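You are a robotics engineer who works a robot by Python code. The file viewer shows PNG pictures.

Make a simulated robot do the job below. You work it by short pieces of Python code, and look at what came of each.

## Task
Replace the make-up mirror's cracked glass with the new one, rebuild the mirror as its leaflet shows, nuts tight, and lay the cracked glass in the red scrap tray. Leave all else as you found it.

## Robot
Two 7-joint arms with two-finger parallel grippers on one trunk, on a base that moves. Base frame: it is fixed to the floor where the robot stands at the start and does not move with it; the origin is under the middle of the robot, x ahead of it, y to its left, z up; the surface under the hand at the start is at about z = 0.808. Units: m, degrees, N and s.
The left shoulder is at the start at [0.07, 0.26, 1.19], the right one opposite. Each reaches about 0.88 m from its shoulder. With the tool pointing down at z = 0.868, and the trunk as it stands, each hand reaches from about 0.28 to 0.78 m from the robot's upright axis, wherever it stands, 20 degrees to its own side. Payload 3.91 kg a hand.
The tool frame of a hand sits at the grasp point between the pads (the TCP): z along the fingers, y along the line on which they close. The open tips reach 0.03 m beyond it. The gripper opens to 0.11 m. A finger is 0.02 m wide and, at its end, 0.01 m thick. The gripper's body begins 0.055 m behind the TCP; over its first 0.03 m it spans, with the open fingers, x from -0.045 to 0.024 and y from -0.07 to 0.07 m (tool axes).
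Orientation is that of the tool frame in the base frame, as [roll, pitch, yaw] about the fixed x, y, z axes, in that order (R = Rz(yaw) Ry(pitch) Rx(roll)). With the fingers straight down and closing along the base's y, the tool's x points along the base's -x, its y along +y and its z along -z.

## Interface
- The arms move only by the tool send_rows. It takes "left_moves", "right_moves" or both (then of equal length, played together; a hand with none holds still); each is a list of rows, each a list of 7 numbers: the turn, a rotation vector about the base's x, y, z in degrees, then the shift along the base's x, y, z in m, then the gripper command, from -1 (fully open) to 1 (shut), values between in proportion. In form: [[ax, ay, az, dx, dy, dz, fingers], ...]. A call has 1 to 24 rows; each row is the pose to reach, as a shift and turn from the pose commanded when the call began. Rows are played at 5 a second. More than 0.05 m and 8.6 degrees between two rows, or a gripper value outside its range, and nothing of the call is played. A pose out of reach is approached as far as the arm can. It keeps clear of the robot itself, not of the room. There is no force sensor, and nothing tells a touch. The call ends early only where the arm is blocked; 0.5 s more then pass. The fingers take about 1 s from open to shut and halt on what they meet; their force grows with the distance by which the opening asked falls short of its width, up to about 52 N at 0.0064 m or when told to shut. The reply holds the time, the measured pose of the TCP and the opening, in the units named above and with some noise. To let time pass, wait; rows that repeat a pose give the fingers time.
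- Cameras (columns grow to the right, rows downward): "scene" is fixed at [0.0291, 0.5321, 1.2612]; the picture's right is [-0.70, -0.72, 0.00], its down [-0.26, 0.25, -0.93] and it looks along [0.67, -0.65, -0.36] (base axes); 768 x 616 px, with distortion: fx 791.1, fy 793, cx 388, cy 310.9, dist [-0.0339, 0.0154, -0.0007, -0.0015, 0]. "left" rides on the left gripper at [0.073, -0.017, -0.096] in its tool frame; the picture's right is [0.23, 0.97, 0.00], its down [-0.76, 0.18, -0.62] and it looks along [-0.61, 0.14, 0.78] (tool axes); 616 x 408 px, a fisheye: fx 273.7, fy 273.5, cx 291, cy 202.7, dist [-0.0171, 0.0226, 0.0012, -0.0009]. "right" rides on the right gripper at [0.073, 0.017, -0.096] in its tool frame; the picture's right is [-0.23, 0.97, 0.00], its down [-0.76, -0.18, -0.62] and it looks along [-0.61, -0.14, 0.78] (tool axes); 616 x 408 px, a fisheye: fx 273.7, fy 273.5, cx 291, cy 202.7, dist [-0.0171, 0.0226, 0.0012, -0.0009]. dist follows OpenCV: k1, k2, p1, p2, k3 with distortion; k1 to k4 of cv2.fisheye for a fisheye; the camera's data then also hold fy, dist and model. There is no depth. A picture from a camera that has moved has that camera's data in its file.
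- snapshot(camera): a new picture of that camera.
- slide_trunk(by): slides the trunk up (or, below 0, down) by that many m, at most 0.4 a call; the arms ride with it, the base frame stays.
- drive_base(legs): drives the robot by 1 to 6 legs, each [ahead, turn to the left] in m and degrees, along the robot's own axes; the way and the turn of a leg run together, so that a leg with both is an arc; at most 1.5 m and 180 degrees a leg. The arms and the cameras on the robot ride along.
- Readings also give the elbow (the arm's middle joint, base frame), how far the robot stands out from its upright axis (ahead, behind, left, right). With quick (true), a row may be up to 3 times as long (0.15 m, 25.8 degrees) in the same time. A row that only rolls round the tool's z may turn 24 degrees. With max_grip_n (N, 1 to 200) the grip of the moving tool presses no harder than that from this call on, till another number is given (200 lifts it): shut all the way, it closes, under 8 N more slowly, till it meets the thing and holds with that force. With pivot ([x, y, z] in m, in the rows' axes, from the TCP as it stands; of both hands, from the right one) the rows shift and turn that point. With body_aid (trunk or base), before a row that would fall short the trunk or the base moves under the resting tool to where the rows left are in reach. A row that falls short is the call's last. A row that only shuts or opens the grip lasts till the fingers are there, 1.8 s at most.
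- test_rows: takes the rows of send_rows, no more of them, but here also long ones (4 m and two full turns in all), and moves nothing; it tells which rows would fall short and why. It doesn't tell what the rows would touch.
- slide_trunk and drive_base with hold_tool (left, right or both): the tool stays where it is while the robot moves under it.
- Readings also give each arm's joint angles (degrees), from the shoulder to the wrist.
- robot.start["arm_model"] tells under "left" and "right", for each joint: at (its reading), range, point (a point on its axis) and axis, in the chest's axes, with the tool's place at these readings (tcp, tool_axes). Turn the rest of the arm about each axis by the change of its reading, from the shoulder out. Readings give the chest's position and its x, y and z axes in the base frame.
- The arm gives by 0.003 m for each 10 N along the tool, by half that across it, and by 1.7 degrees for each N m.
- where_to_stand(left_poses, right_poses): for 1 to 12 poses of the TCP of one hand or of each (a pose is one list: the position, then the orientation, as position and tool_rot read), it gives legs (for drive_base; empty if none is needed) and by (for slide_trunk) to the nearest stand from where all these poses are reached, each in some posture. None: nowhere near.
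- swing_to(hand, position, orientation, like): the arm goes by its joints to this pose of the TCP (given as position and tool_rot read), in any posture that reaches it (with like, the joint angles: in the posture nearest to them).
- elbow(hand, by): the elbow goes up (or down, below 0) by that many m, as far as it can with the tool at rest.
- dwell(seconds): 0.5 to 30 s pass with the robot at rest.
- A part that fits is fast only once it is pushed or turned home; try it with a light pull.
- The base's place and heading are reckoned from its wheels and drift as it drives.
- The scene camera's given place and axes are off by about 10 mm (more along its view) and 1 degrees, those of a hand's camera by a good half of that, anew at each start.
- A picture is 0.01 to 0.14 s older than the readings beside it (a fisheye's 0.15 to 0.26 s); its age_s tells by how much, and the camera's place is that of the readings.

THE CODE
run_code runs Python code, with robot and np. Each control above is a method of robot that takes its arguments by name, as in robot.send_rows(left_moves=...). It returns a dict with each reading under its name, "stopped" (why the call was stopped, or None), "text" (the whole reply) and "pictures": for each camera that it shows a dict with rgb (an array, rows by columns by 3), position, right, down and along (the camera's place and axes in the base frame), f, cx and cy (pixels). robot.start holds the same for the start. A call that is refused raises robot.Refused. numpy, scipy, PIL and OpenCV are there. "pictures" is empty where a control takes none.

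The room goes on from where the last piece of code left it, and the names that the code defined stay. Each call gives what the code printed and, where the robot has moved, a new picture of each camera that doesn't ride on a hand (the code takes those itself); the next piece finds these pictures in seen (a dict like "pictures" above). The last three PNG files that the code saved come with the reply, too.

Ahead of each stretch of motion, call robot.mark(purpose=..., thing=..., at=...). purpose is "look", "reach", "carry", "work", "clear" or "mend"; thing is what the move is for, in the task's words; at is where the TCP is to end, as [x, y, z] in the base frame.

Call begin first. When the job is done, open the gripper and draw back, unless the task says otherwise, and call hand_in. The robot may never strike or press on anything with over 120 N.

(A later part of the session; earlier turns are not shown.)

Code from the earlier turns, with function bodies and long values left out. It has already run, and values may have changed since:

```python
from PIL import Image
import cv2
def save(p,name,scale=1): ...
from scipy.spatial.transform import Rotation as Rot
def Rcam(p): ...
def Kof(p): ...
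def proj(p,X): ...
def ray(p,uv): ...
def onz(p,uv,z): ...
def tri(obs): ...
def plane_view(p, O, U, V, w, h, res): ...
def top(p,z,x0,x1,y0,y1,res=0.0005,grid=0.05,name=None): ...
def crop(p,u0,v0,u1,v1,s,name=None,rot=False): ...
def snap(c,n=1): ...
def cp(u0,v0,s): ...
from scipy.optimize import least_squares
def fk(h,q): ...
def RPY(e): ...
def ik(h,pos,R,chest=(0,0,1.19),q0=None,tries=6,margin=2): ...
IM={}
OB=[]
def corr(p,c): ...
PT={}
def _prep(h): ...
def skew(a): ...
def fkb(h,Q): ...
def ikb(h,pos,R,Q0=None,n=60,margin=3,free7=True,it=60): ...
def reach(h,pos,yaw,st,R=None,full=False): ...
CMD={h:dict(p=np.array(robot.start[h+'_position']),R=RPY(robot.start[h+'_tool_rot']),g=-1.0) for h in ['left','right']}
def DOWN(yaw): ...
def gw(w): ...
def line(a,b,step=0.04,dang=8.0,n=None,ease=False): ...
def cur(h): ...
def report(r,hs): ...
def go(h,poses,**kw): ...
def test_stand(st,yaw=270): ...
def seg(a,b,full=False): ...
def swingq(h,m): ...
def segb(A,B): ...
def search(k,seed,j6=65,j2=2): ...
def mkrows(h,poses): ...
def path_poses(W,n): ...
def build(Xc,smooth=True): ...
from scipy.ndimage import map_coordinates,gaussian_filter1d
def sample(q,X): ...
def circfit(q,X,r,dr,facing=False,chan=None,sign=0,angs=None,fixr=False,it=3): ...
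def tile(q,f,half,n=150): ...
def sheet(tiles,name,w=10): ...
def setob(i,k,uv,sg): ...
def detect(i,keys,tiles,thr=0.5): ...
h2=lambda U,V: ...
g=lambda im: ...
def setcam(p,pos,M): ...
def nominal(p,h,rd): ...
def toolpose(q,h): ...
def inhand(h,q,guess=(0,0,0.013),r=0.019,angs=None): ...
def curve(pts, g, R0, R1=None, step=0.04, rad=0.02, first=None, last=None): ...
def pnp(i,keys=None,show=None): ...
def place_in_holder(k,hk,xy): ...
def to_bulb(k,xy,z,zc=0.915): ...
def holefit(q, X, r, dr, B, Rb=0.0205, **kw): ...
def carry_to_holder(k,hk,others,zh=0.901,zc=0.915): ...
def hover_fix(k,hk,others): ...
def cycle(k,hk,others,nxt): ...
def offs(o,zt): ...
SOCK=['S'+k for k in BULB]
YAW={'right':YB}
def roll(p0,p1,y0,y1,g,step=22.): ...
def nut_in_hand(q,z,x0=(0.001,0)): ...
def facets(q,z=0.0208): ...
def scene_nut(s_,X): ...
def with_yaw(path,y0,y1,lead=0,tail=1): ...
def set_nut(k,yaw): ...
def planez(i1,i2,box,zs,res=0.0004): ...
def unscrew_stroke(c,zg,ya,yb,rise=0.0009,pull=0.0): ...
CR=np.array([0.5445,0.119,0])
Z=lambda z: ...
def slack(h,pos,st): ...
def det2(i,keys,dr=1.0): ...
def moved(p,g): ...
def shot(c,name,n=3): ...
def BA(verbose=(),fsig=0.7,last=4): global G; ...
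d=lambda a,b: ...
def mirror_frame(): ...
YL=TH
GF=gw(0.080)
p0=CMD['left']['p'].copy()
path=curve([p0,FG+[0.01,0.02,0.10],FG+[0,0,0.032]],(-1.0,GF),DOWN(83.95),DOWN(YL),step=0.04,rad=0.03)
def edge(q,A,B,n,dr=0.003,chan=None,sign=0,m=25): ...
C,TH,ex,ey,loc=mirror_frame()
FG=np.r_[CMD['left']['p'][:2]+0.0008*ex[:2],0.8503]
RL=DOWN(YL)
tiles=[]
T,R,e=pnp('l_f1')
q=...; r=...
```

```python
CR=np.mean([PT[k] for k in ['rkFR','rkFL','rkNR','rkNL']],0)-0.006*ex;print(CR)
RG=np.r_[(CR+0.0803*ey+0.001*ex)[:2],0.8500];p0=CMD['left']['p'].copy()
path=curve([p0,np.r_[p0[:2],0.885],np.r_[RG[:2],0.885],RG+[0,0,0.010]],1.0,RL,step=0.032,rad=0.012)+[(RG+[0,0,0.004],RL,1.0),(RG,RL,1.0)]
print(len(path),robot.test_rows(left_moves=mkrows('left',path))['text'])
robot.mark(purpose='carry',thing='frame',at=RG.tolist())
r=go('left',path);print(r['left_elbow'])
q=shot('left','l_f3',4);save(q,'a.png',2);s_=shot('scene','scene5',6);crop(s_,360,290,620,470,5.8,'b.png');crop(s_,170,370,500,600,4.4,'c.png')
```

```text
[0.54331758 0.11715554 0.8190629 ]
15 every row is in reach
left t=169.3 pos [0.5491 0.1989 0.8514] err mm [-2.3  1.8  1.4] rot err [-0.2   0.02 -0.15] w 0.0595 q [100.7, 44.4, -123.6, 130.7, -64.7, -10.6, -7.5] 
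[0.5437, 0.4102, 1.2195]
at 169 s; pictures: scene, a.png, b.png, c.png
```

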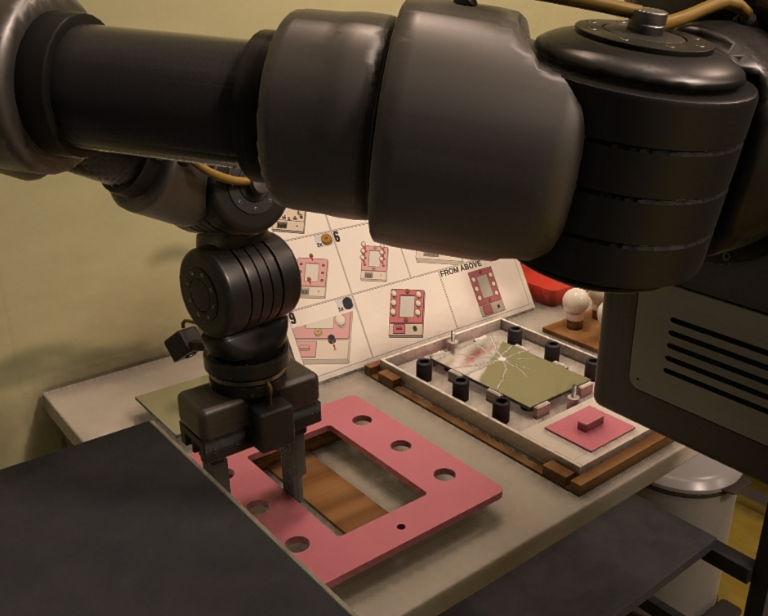

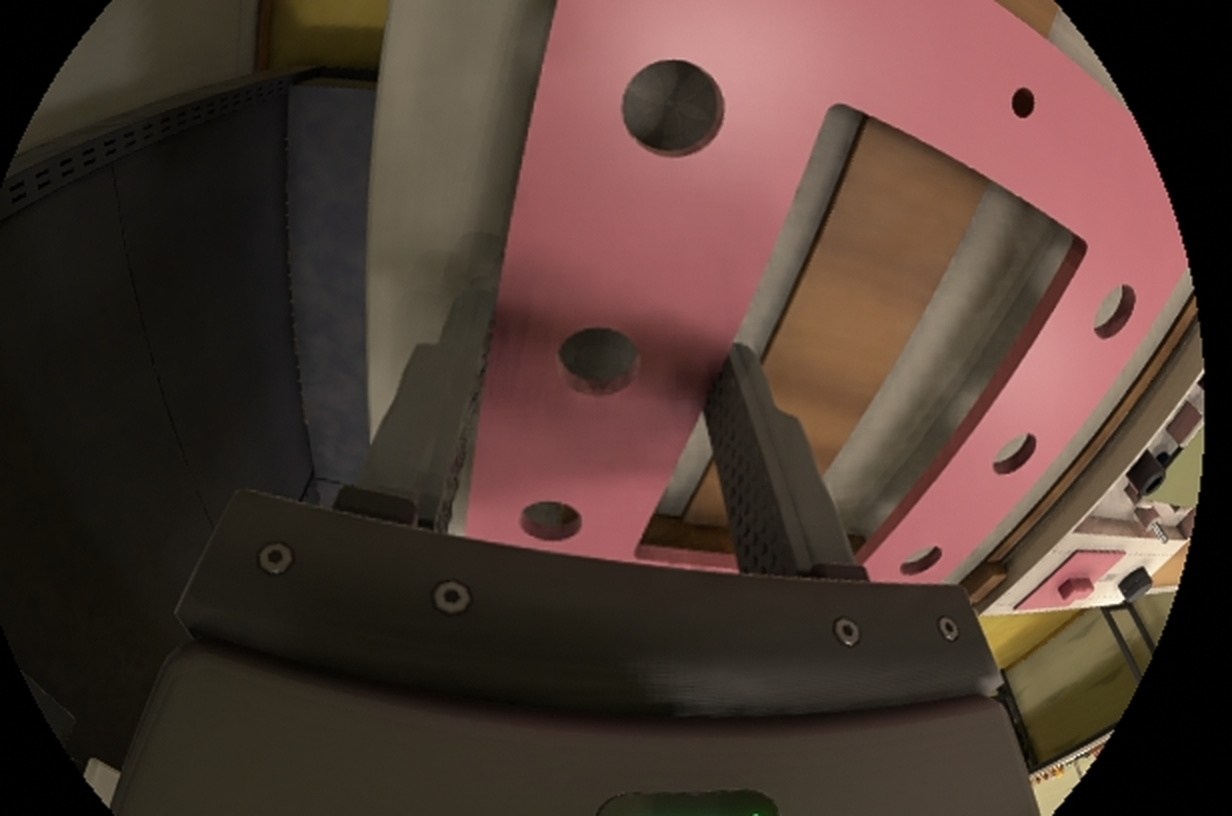

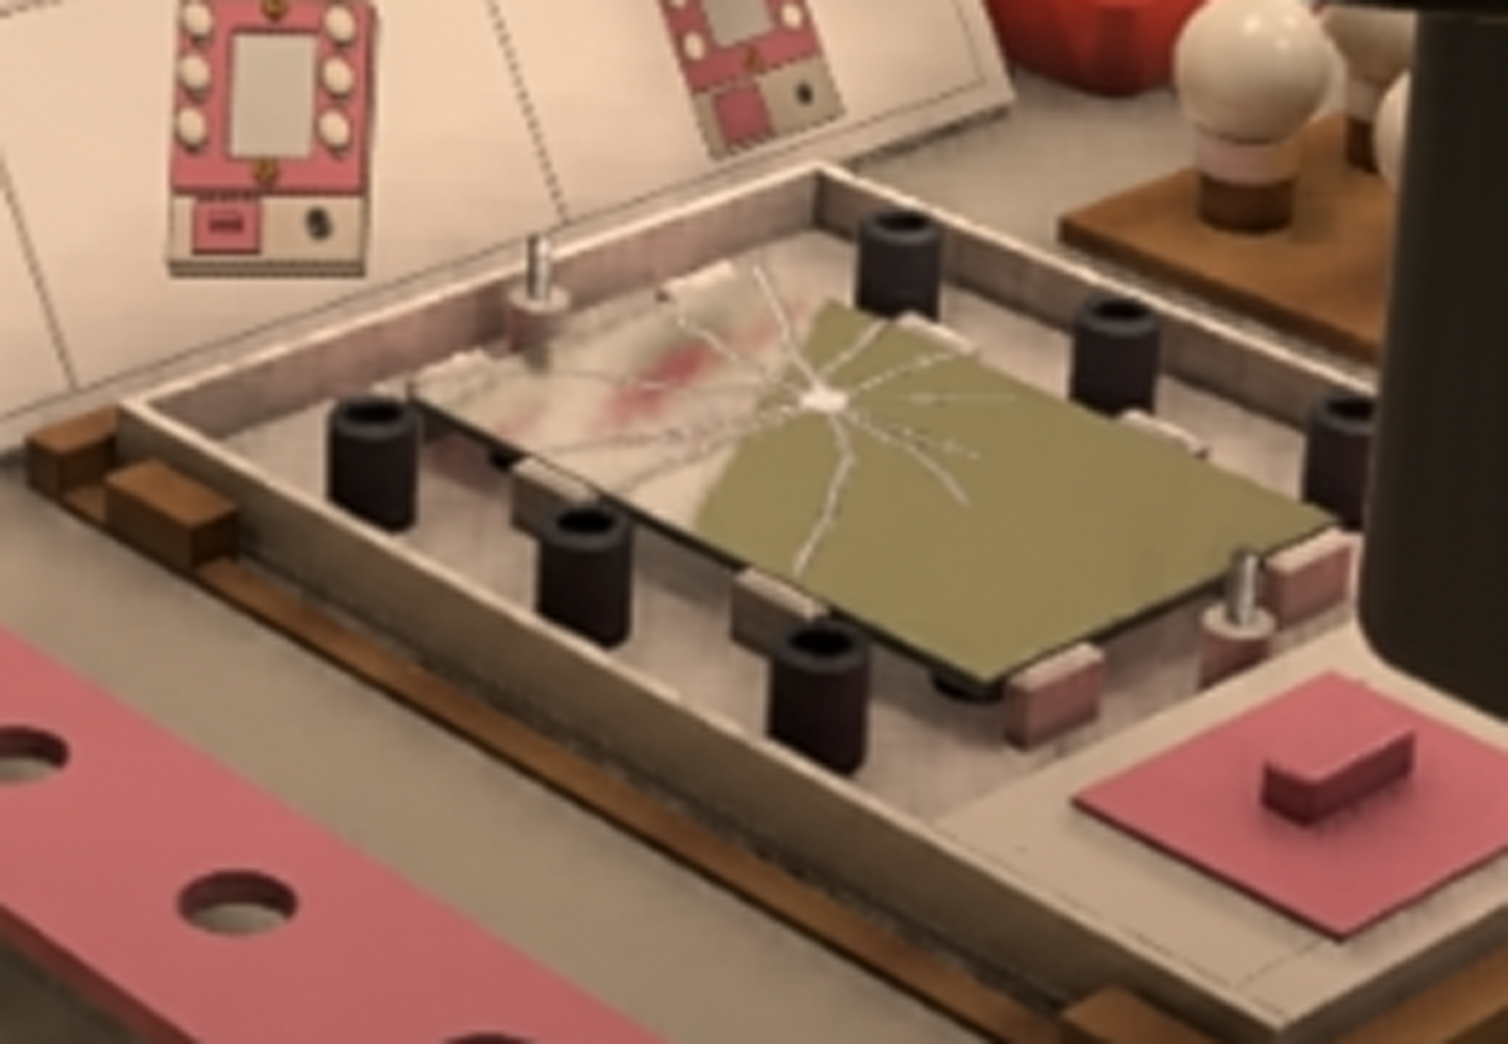

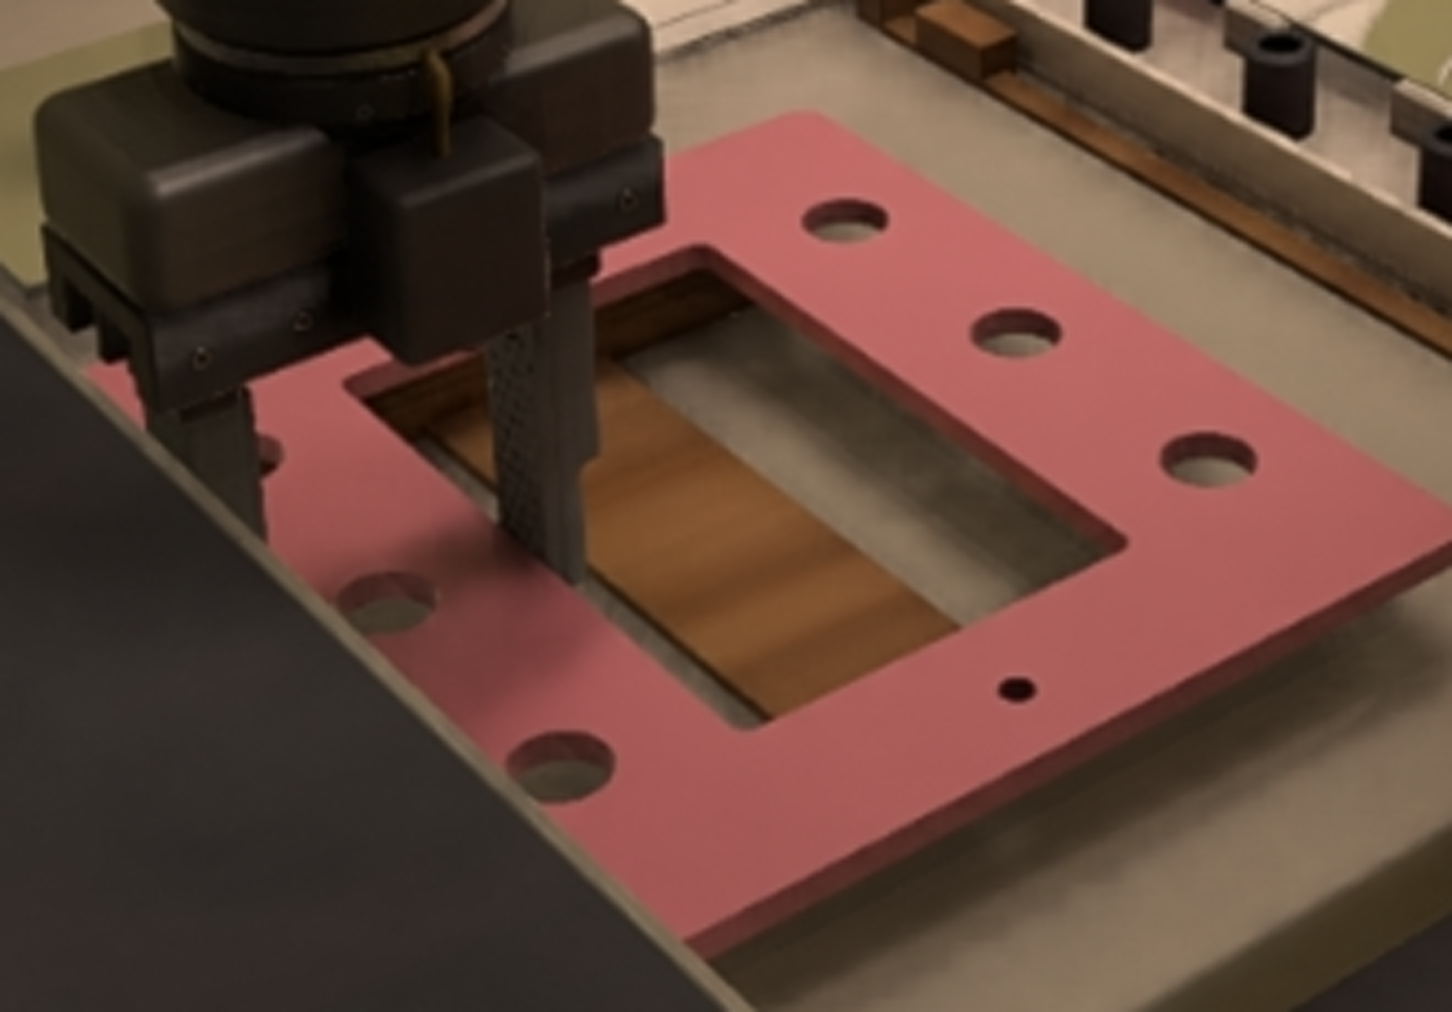

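```python
qr=shot('right','r_i0',5)
def mview(q,z,hx=0.125,hy=0.115,res=0.00025,name=None,O=None,grid=0.02,exy=None):
    O=C if O is None else O;e1,e2=(ex,ey) if exy is None else exy
    im=plane_view(q,np.r_[O[:2],z]+hx*e1+hy*e2,-e2,-e1,2*hy,2*hx,res).copy()
    if grid:
        for x in np.arange(-int(hx/grid),int(hx/grid)+1)*grid:
            v=int(round((hx-x)/res));cv2.putText(im,'%d'%round(x*1000),(2,v+4),0,0.4,(0,255,255),1)
            for y in np.arange(-int(hy/grid),int(hy/grid)+1)*grid:
                u=int(round((hy-y)/res));cv2.drawMarker(im,(u,v),(0,255,255),cv2.MARKER_CROSS,5,1);cv2.putText(im,'%d'%round(y*1000),(u-10,12),0,0.4,(0,255,255),1)
    if name: Image.fromarray(im).save(name)
    return im
mview(qr,0.8181,name='a.png');mview(IM['scene5']['q'],0.8181,name='b.png');crop(qr,20,0,260,230,5,'c.png')
```

```text
at 169 s; pictures: a.png, b.png, c.png
```

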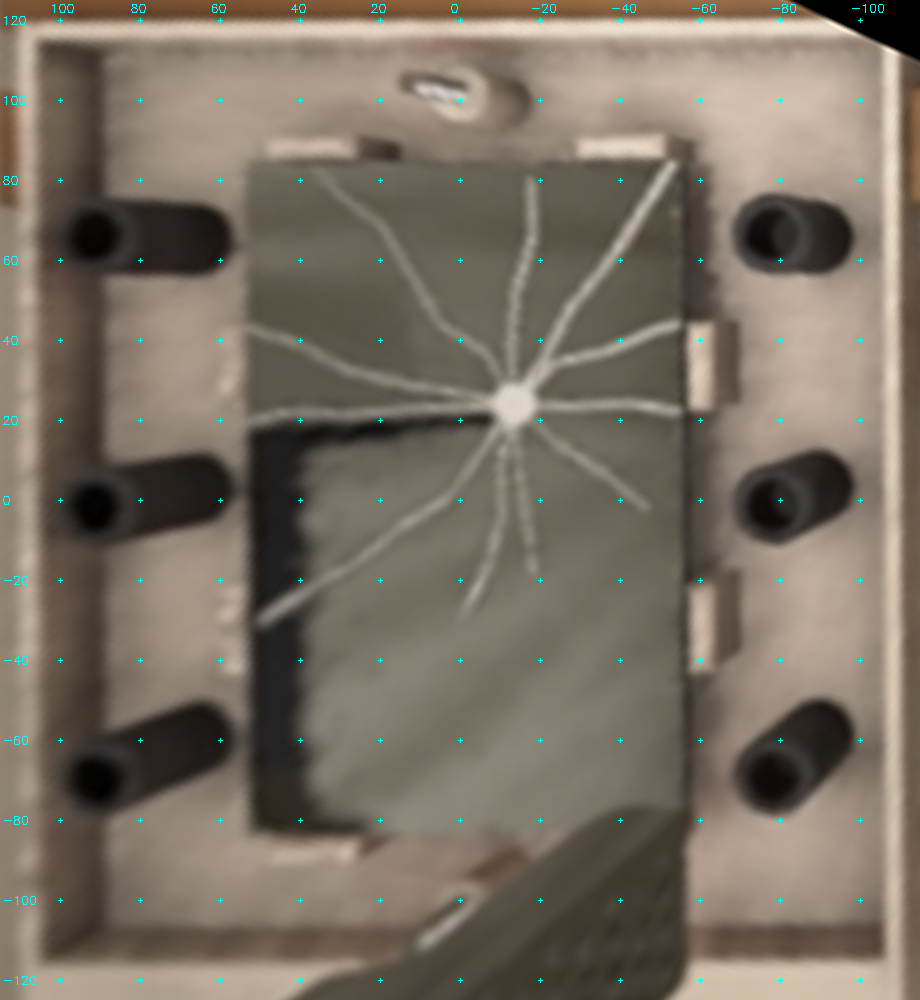

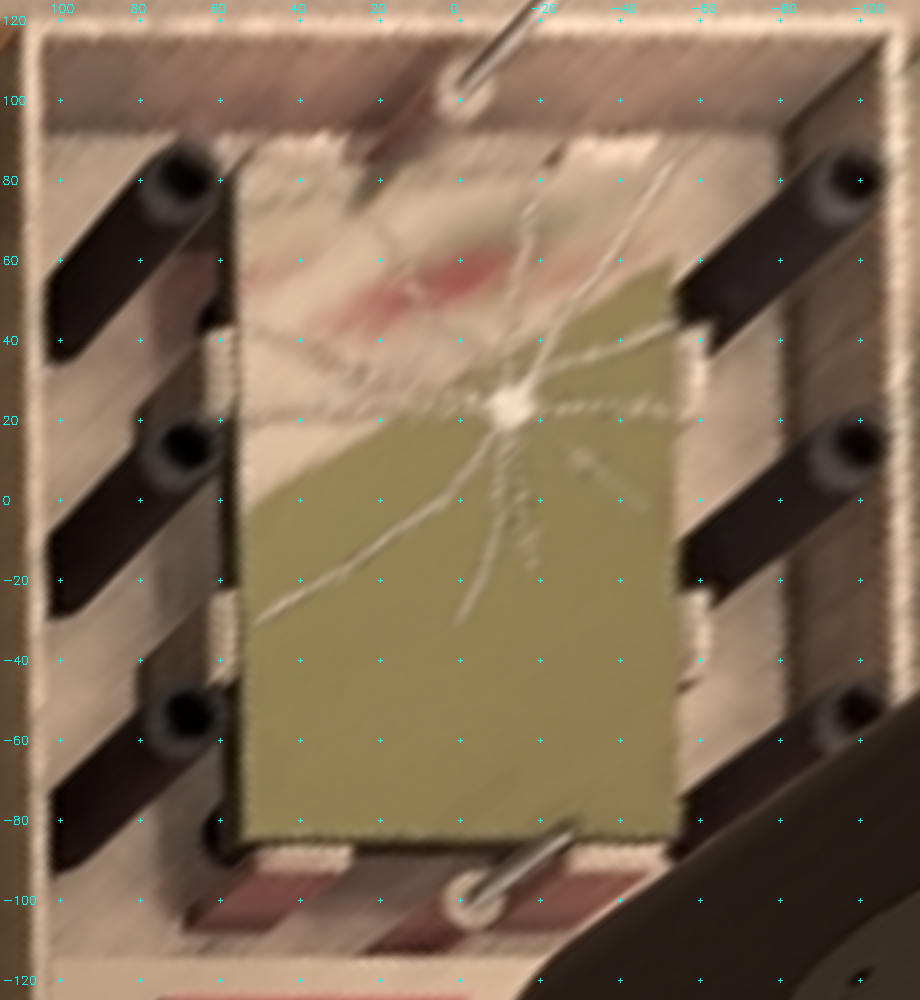

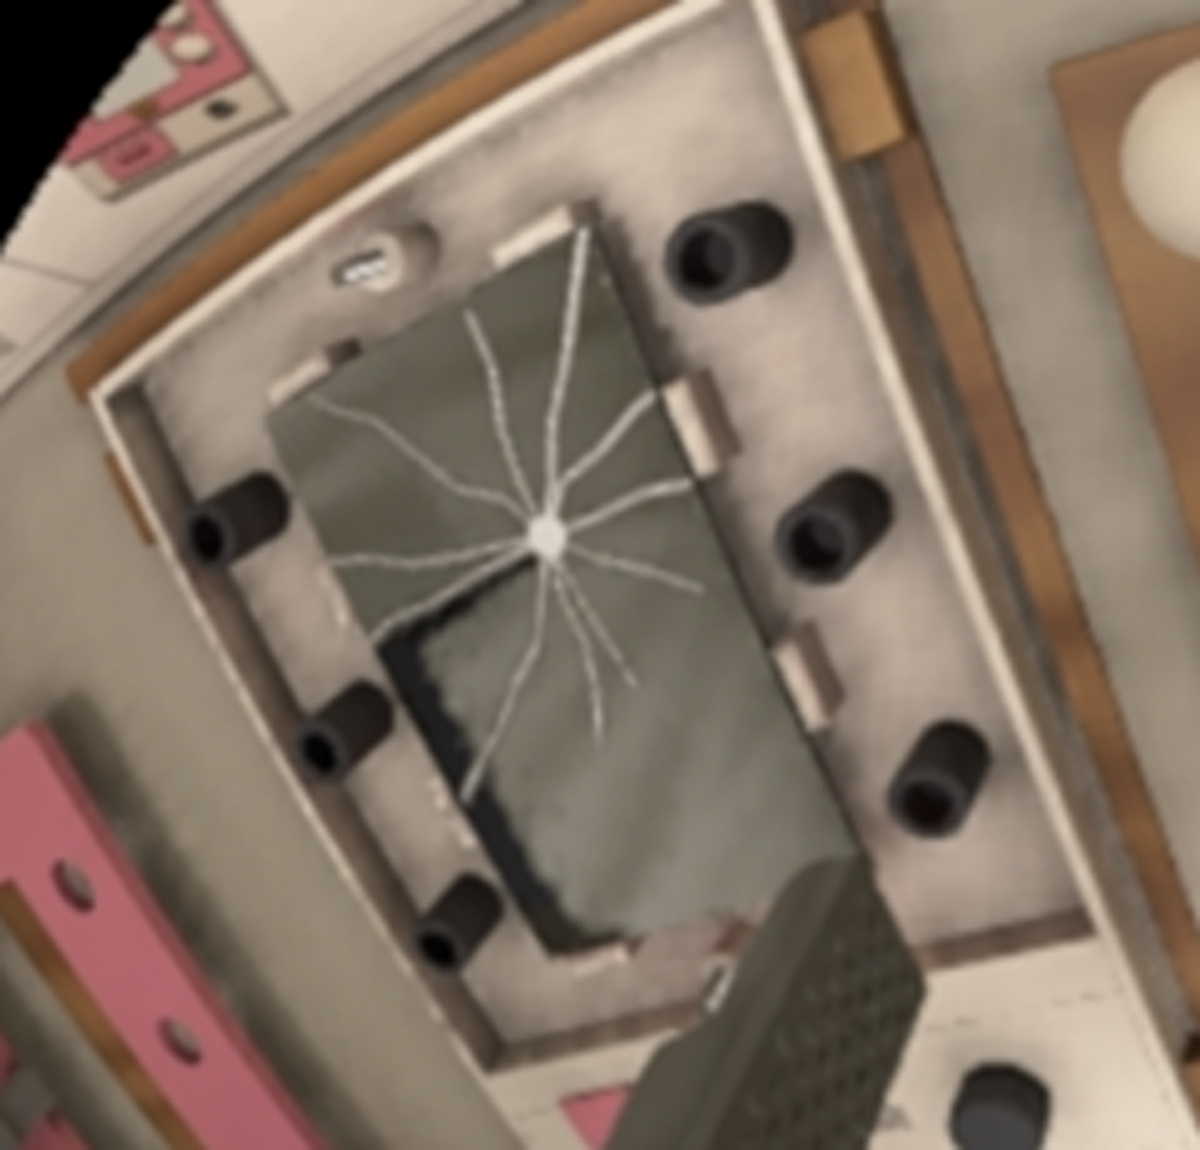

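```python
def go2(L,Rr,**kw):
    n=max(len(L),len(Rr));L=L+[L[-1]]*(n-len(L));Rr=Rr+[Rr[-1]]*(n-len(Rr));assert n<=24
    r=robot.send_rows(left_moves=mkrows('left',L),right_moves=mkrows('right',Rr),**kw)
    for h,ch in (('left',L),('right',Rr)): CMD[h]=dict(p=np.array(ch[-1][0],float),R=ch[-1][1],g=ch[-1][2])
    report(r,['left','right'])
    if r['stopped']: print(r['text']);raise RuntimeError('stopped')
    return r
def straddle(O,yaw,sA,th,gap,depth):
    # O: centre of the glass's top; finger A (tool y = sA*0.055) has its tip `gap` outside the edge and `depth` under the top; tool tipped by th so that A is lower
    R0=DOWN(yaw);R=R0@Rot.from_rotvec([np.radians(th)*sA,0,0]).as_matrix()
    tipA=np.array(O)+R0@np.array([0,sA*(0.055+gap),depth])
    return tipA-R@np.array([0,sA*0.055,0.03]),R
GC=np.r_[C[:2],0.8181];NG=np.mean([PT[k] for k in ['gFL','gFR','gNR','gNL']],0);print(NG)
pr,Rr=straddle(GC,TH+360,1,4,0.003,-0.012);pl,Rl=straddle(NG,TH+90,-1,4,0.003,-0.014)
for p_,R_ in ((pr,Rr),(pl,Rl)): print(p_.round(4),[(p_+R_@[0,s_*0.055,0.03]).round(4) for s_ in (1,-1)])
p0=CMD['left']['p'].copy()
Lp=[(p0,RL,GF),(p0+[0,0,0.018],RL,GF)]+curve([p0+[0,0,0.018],np.r_[p0[:2],0.90],np.r_[pl[:2],0.90],pl],(GF,-1.0),RL,Rl,step=0.04,rad=0.02)
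p1=CMD['right']['p'].copy()
Rp=curve([p1,pr+[0,0,0.05],pr],-1.0,CMD['right']['R'],Rr,step=0.022,rad=0.03)
print(len(Lp),len(Rp));n=max(len(Lp),len(Rp))
print(robot.test_rows(left_moves=mkrows('left',Lp+[Lp[-1]]*(n-len(Lp))),right_moves=mkrows('right',Rp+[Rp[-1]]*(n-len(Rp))))['text'])
robot.mark(purpose='reach',thing='cracked glass',at=pr.tolist())
r=go2(Lp,Rp)
qr=shot('right','r_g0',5);ql=shot('left','l_n0',5);save(qr,'a.png',2);save(ql,'b.png',2)
mview(qr,0.8181,hx=0.11,hy=0.1,res=0.0002,name='c.png')
```

```text
[0.76517778 0.09819149 0.82246667]
[ 0.5835 -0.2023  0.8639] [array([ 0.5789, -0.2548,  0.8301]), array([ 0.5885, -0.1455,  0.8378])]
[0.76   0.0987 0.8702] [array([0.8167, 0.0936, 0.8441]), array([0.7074, 0.1033, 0.8365])]
18 14
every row is in reach
left t=173.2 pos [0.7599 0.0997 0.8692] err mm [-0.1  1.  -1. ] rot err [-0.19  0.12 -0.16] w 0.1082 q [96.9, 22.5, -115.3, 81.3, -66.4, 6.3, 60.4] 
right t=173.2 pos [ 0.5841 -0.2016  0.8645] err mm [0.6 0.7 0.6] rot err [-0.1   0.01  0.14] w 0.11 q [98.9, 14.6, -115.6, 109.6, -61.4, 0.4, 2.1]
at 173 s; pictures: scene, a.png, b.png, c.png
```

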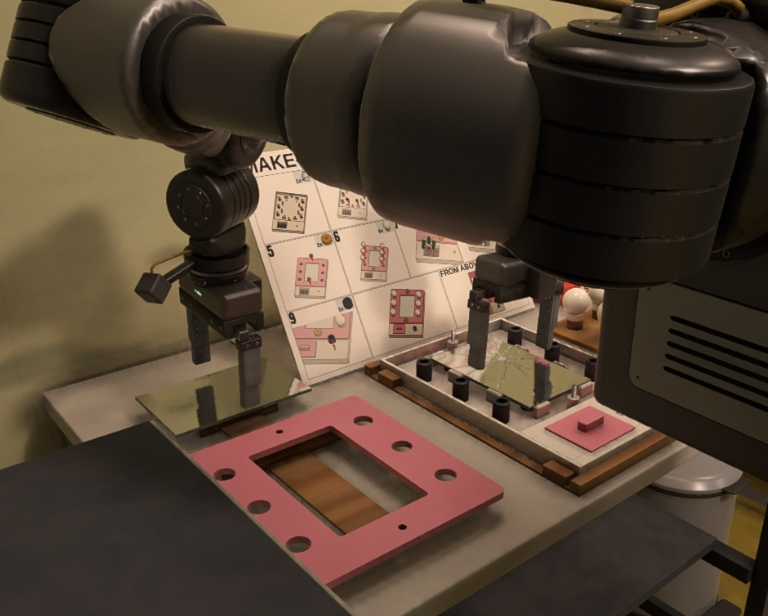

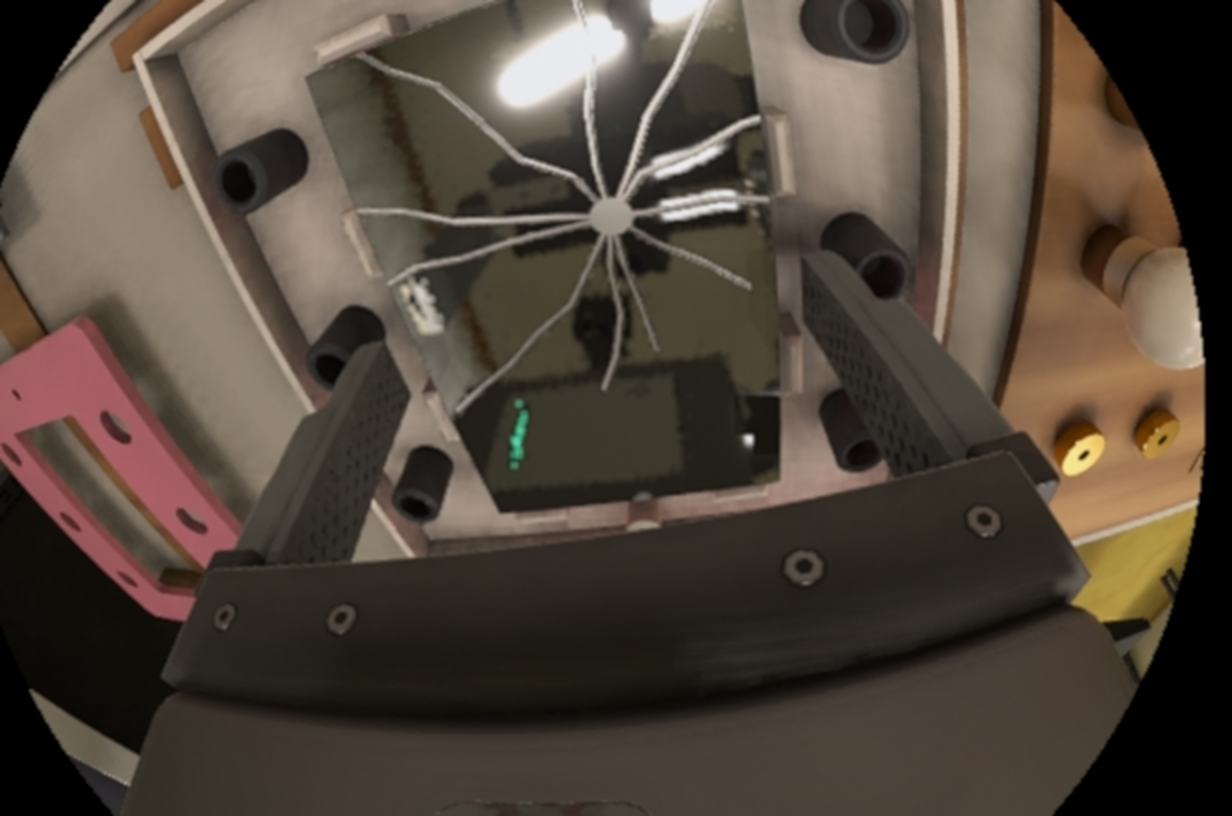

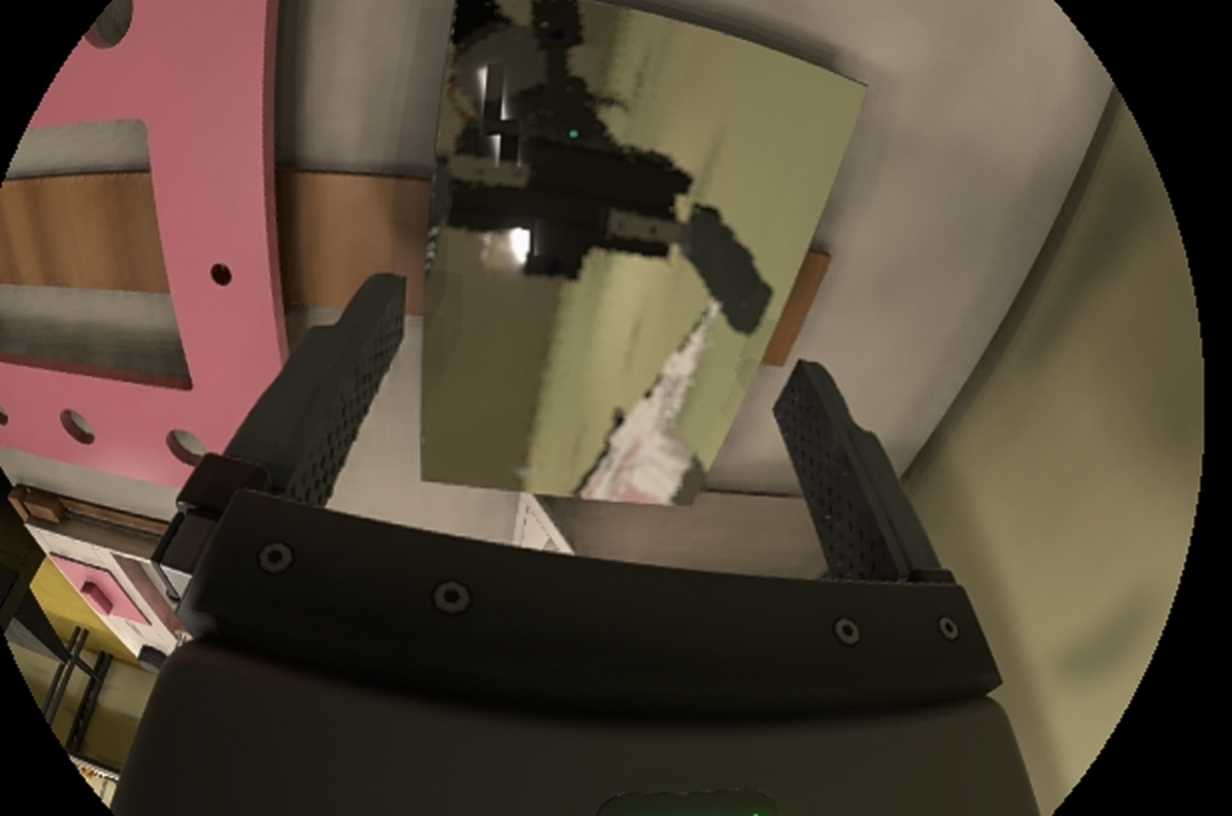

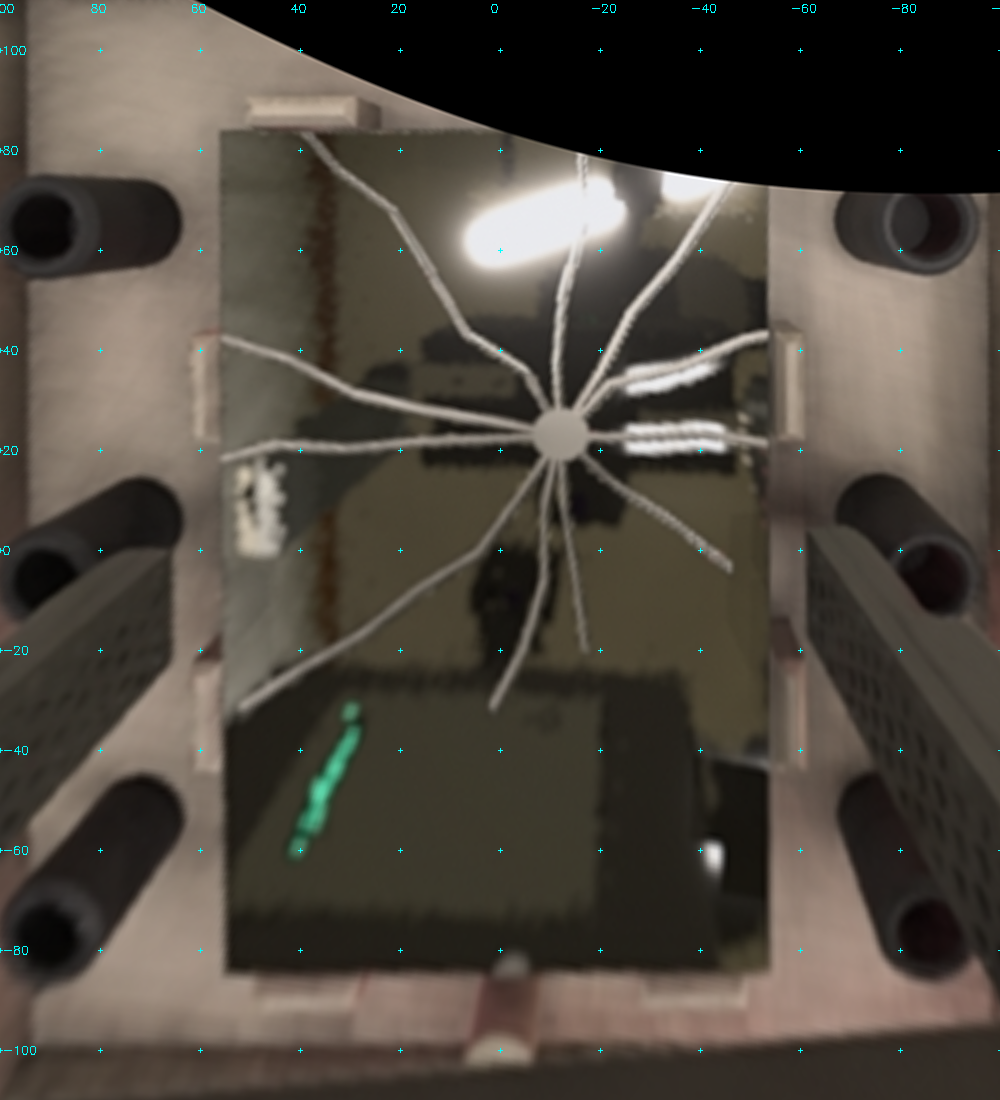

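```python
def edge_pts(q,A,B,n,dr=0.003,chan=None,sign=0,m=30):
    A,B,n=map(np.array,(A,B,n));t=np.linspace(0,1,m);rr=np.linspace(-dr,dr,81);base=A+(B-A)*t[:,None]
    c=sample(q,base[:,None,:]+n*rr[None,:,None])
    if chan is None: g=np.linalg.norm(gaussian_filter1d(c,2,axis=1,order=1,mode='nearest'),axis=2)
    else:
        g=gaussian_filter1d(c@np.array(chan,float),2,axis=1,order=1,mode='nearest');g=g*sign if sign else np.abs(g)
    return base+n*rr[g.argmax(1)][:,None]
def fit_rect(q,O,yaw,segs,hw=(0.085,0.055),fixz=None,dr=0.003):
    # segs: (axis, side, from, to); axis 0 = short ends (x=+-85), axis 1 = long sides
    v=np.r_[O,np.radians(yaw)]
    for it in range(2):
        R=RPY([0,0,np.degrees(v[3])]);D=[]
        for ax,sd,a,b,*kw in segs:
            n=R[:,ax]*sd;t=R[:,1-ax];Pp=edge_pts(q,v[:3]+n*hw[ax]+t*a,v[:3]+n*hw[ax]+t*b,n,dr=dr if it==0 else 0.002,**(kw[0] if kw else {}))
            D.append((ax,sd,Pp-q['position']))
        def f(v):
            R=RPY([0,0,np.degrees(v[3])]);o=[]
            for ax,sd,d in D:
                X=q['position']+d*((v[2]-q['position'][2])/d[:,2])[:,None];o.append(((X-v[:3])@R[:,ax]*sd-hw[ax])/0.0002)
            return np.r_[np.concatenate(o),(v[2]-O[2])/(fixz or 0.01)]
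        s_=least_squares(f,v,loss='cauchy',x_scale=[1e-3,1e-3,1e-3,1e-2]);v=s_.x
    k=0;rep=[]
    for ax,sd,d in D: e=s_.fun[k:k+len(d)];k+=len(d);rep.append((ax,sd,round(float(np.median(e)*0.2),2),round(float((np.abs(e)<2).mean()),2)))
    return v[:3],np.degrees(v[3]),rep
qr=IM['r_g0']['q'];O,yw,rep=fit_rect(qr,GC,TH,[(1,1,-0.08,0.08),(1,-1,-0.08,0.068),(0,1,0.005,0.05),(0,-1,-0.05,0.05)]);print(O,yw,rep)
T,R=toolpose(qr,'right');print('glass - tool',(O-T),'A tip from centre',((T+R@[0,0.055,0.03]-O)@RPY([0,0,yw])).round(4));GOr=O-T+CMD['right']['p'];ywr=yw;print(GOr)
ql=IM['l_n0']['q'];O,yw,rep=fit_rect(ql,NG,TH+90,[(1,1,-0.08,0.06),(1,-1,-0.08,0.08),(0,1,-0.05,0.0),(0,-1,-0.05,0.05)]);print(O,yw,rep)
T,R=toolpose(ql,'left');print('glass - tool',(O-T),'A tip from centre',((T+R@[0,-0.055,0.03]-O)@RPY([0,0,yw])).round(4));GOl=O-T+CMD['left']['p'];ywl=yw;print(GOl)
mview(ql,O[2],hx=0.09,hy=0.11,res=0.0002,name='a.png',O=O)
crop(snap('scene',4),170,320,330,450,9,'b.png')
```

```text
[ 0.58362377 -0.19579277  0.81737751] -4.773400459218817 [(1, 1, -0.09, 0.73), (1, -1, -0.03, 0.8), (0, 1, 0.03, 0.37), (0, -1, 0.06, 0.83)]
glass - tool [-0.00050935  0.00613561 -0.04719157] A tip from centre [ 0.0009 -0.0589  0.0135]
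[ 0.5830146  -0.19613002  0.81667195]
[0.76615243 0.09934361 0.82297998] 86.12066700402907 [(1, 1, 0.03, 0.8), (1, -1, 0.59, 0.27), (0, 1, -0.0, 0.93), (0, -1, -0.28, 0.17)]
glass - tool [ 0.00596583 -0.00078156 -0.04616769] A tip from centre [0.0015 0.0588 0.0125]
[0.76593716 0.09786914 0.8240625 ]
at 173 s; pictures: a.png, b.png
```

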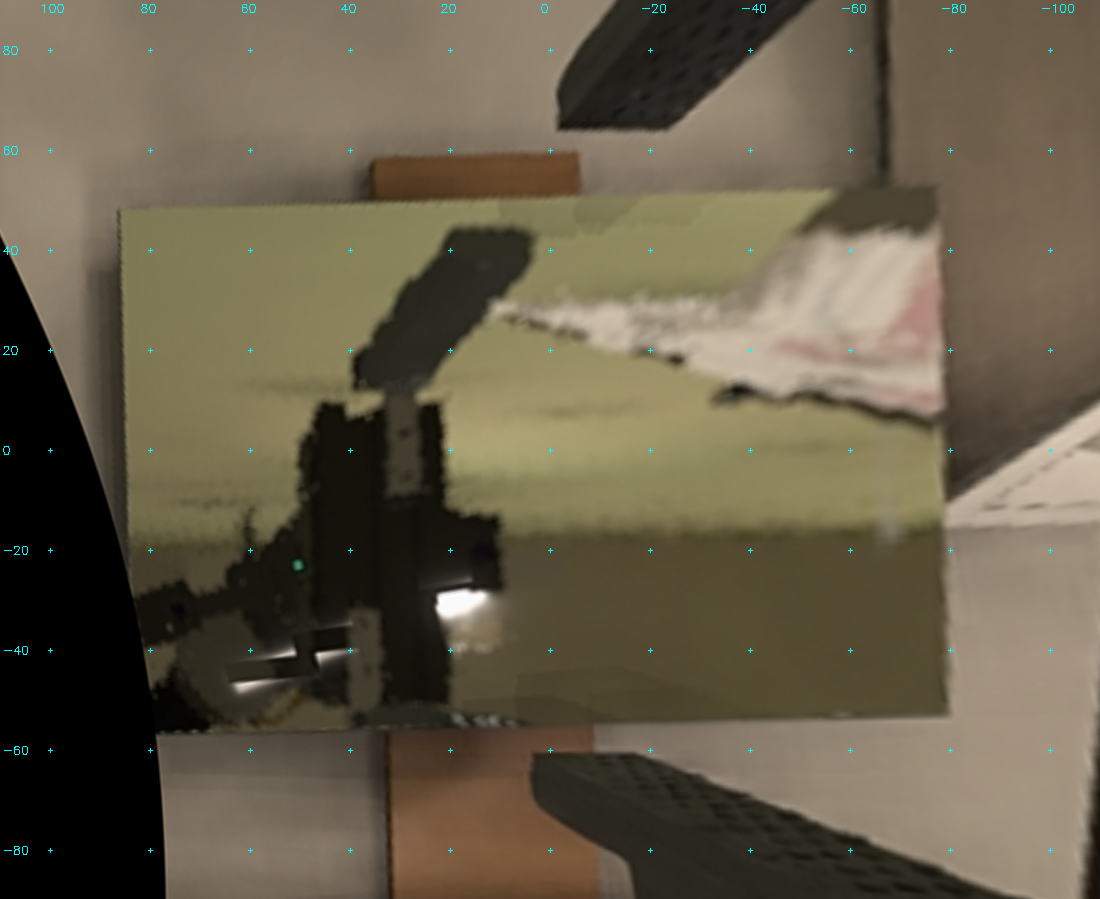

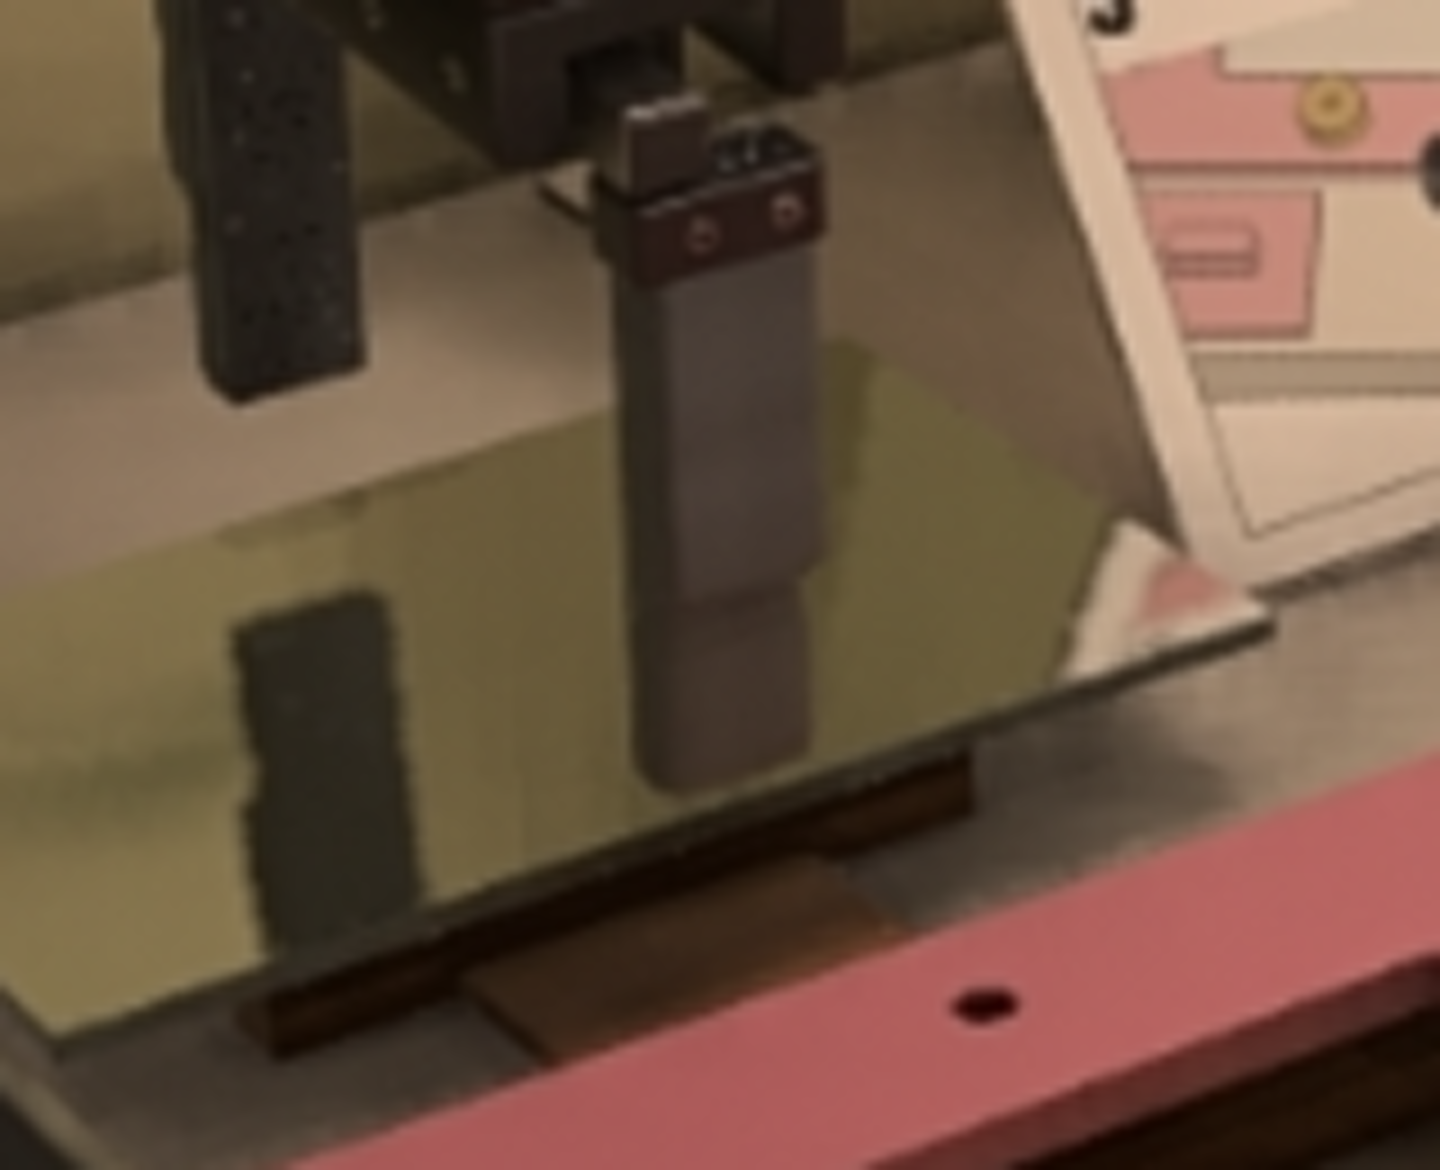

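```python
ql=shot('left','l_n1',5);print(IM['l_n1']['raw']['position'],IM['l_n0']['raw']['position'],IM['l_n1']['raw']['age_s'],np.abs(ql['rgb'].astype(float)-IM['l_n0']['q']['rgb']).mean())
O,yw,rep=fit_rect(ql,NG-[0,0,0.005],TH+91,[(1,1,-0.08,0.06),(1,-1,-0.08,0.08),(0,1,-0.05,0.0),(0,-1,-0.05,0.05)],dr=0.004);print(O,yw,rep)
for k,uv in dict(gFL=(868,86),gFR=(691,505),gNR=(420,480)).items():
    ob=[(IM[i]['q'],u_) for i,k2,u_,sg in OB if k2==k];print(k,PT[k].round(4),tri(ob+[(ql,h2(*uv))]),proj(ql,PT[k]).round(1),h2(*uv))
qs=IM['scene5']['q'];c9=cp(170,320,9);T,R=toolpose(ql,'left')
print('far tip inner corners in scene',proj(qs,[T+R@[0.009,0.054,0.03],T+R@[-0.009,0.054,0.03]]).round(1),c9(240,405),c9(366,365))
mview(ql,O[2],hx=0.09,hy=0.11,res=0.0002,name='a.png',O=O)
```

```text
[0.7445 0.1763 0.963 ] [0.7445 0.1763 0.963 ] 0.215 1.4719357439945675
[0.76506331 0.09957143 0.81751792] 86.44984355322293 [(1, 1, -0.11, 0.77), (1, -1, -0.02, 0.87), (0, 1, 0.01, 1.0), (0, -1, 0.01, 0.6)]
gFL [0.8264 0.1789 0.8225] (array([0.82540693, 0.179504  , 0.82256139]), [0.0005, 0.0017, 0.0012, 0.0017, 0.0033]) [[438.9  48.9]] (433.75, 42.75)
gFR [0.8118 0.0087 0.8217] (array([0.81429159, 0.00862845, 0.81850084]), [0.0031, 0.0009, 0.001, 0.0031]) [[341.5 258.4]] (345.25, 252.25)
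gNR [0.7045 0.0187 0.8224] (array([0.70483884, 0.01908112, 0.82150096]), [0.0009, 0.0004, 0.0012, 0.0005, 0.0014, 0.0028]) [[208.6 244.4]] (209.75, 239.75)
far tip inner corners in scene [[195.  364. ]
 [208.8 359.8]] (196.22222222222223, 364.55555555555554) (210.22222222222223, 360.1111111111111)
at 173 s; pictures: a.png
```

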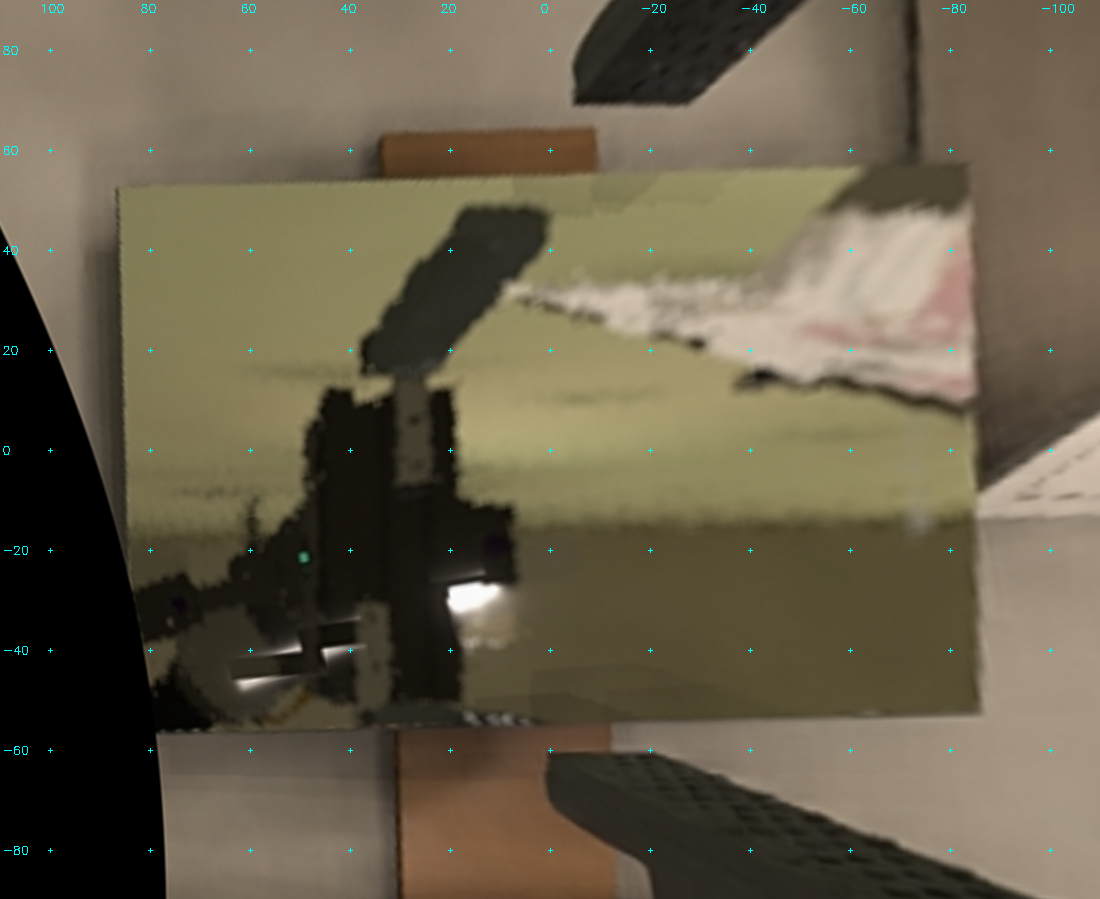

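```python
YG=ywr-0.1+360;g=-1.0
def S(th,gap,depth,O=None,yaw=None,sA=1,g=-1.0):
    p,R=straddle(GOr if O is None else O,YG if yaw is None else yaw,sA,th,gap,depth);return (p,R,g)
robot.mark(purpose='reach',thing='cracked glass',at=(GOr+[0,0,0.0245]).tolist())
path=[S(5,0.003,-0.004),S(5.5,0.0025,0.003),S(5.5,0.002,0.008),S(5.5,-0.0005,0.008),S(5.5,-0.003,0.008),S(5.5,-0.003,0.008)]
r=go('right',path)
qr=shot('right','r_g1',5);save(qr,'a.png',2)
O,yw,rep=fit_rect(qr,GC+[0,0.002,0],TH,[(1,1,0.012,0.08),(1,-1,0.012,0.06),(0,1,0.005,0.05),(0,-1,-0.03,0.05)]);print(O,yw,rep)
T,R=toolpose(qr,'right');Rg=RPY([0,0,yw]);print('tips from centre',[((T+R@[0,s_*0.055,0.03]-O)@Rg).round(4) for s_ in (1,-1)])
Image.fromarray(np.hstack([crop(qr,165,140,235,220,10),crop(qr,365,100,435,180,10)])).save('b.png');crop(snap('scene',4),420,310,600,430,8,'c.png')
```

```text
right t=174.6 pos [ 0.5839 -0.1966  0.8431] err mm [ 0.9 -0.3 -0.7] rot err [-0.29  0.13 -0.03] w 0.11 q [96.0, 14.5, -116.0, 108.3, -59.7, -2.0, 0.7] 
[ 0.58427154 -0.19337376  0.8167215 ] -5.419440138123503 [(1, 1, 0.04, 0.8), (1, -1, 0.1, 0.5), (0, 1, -0.24, 0.63), (0, -1, -0.7, 0.23)]
tips from centre [array([ 0.0002, -0.0554, -0.0085]), array([-0.0007,  0.0542,  0.0014])]
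at 175 s; pictures: scene, a.png, b.png, c.png
```

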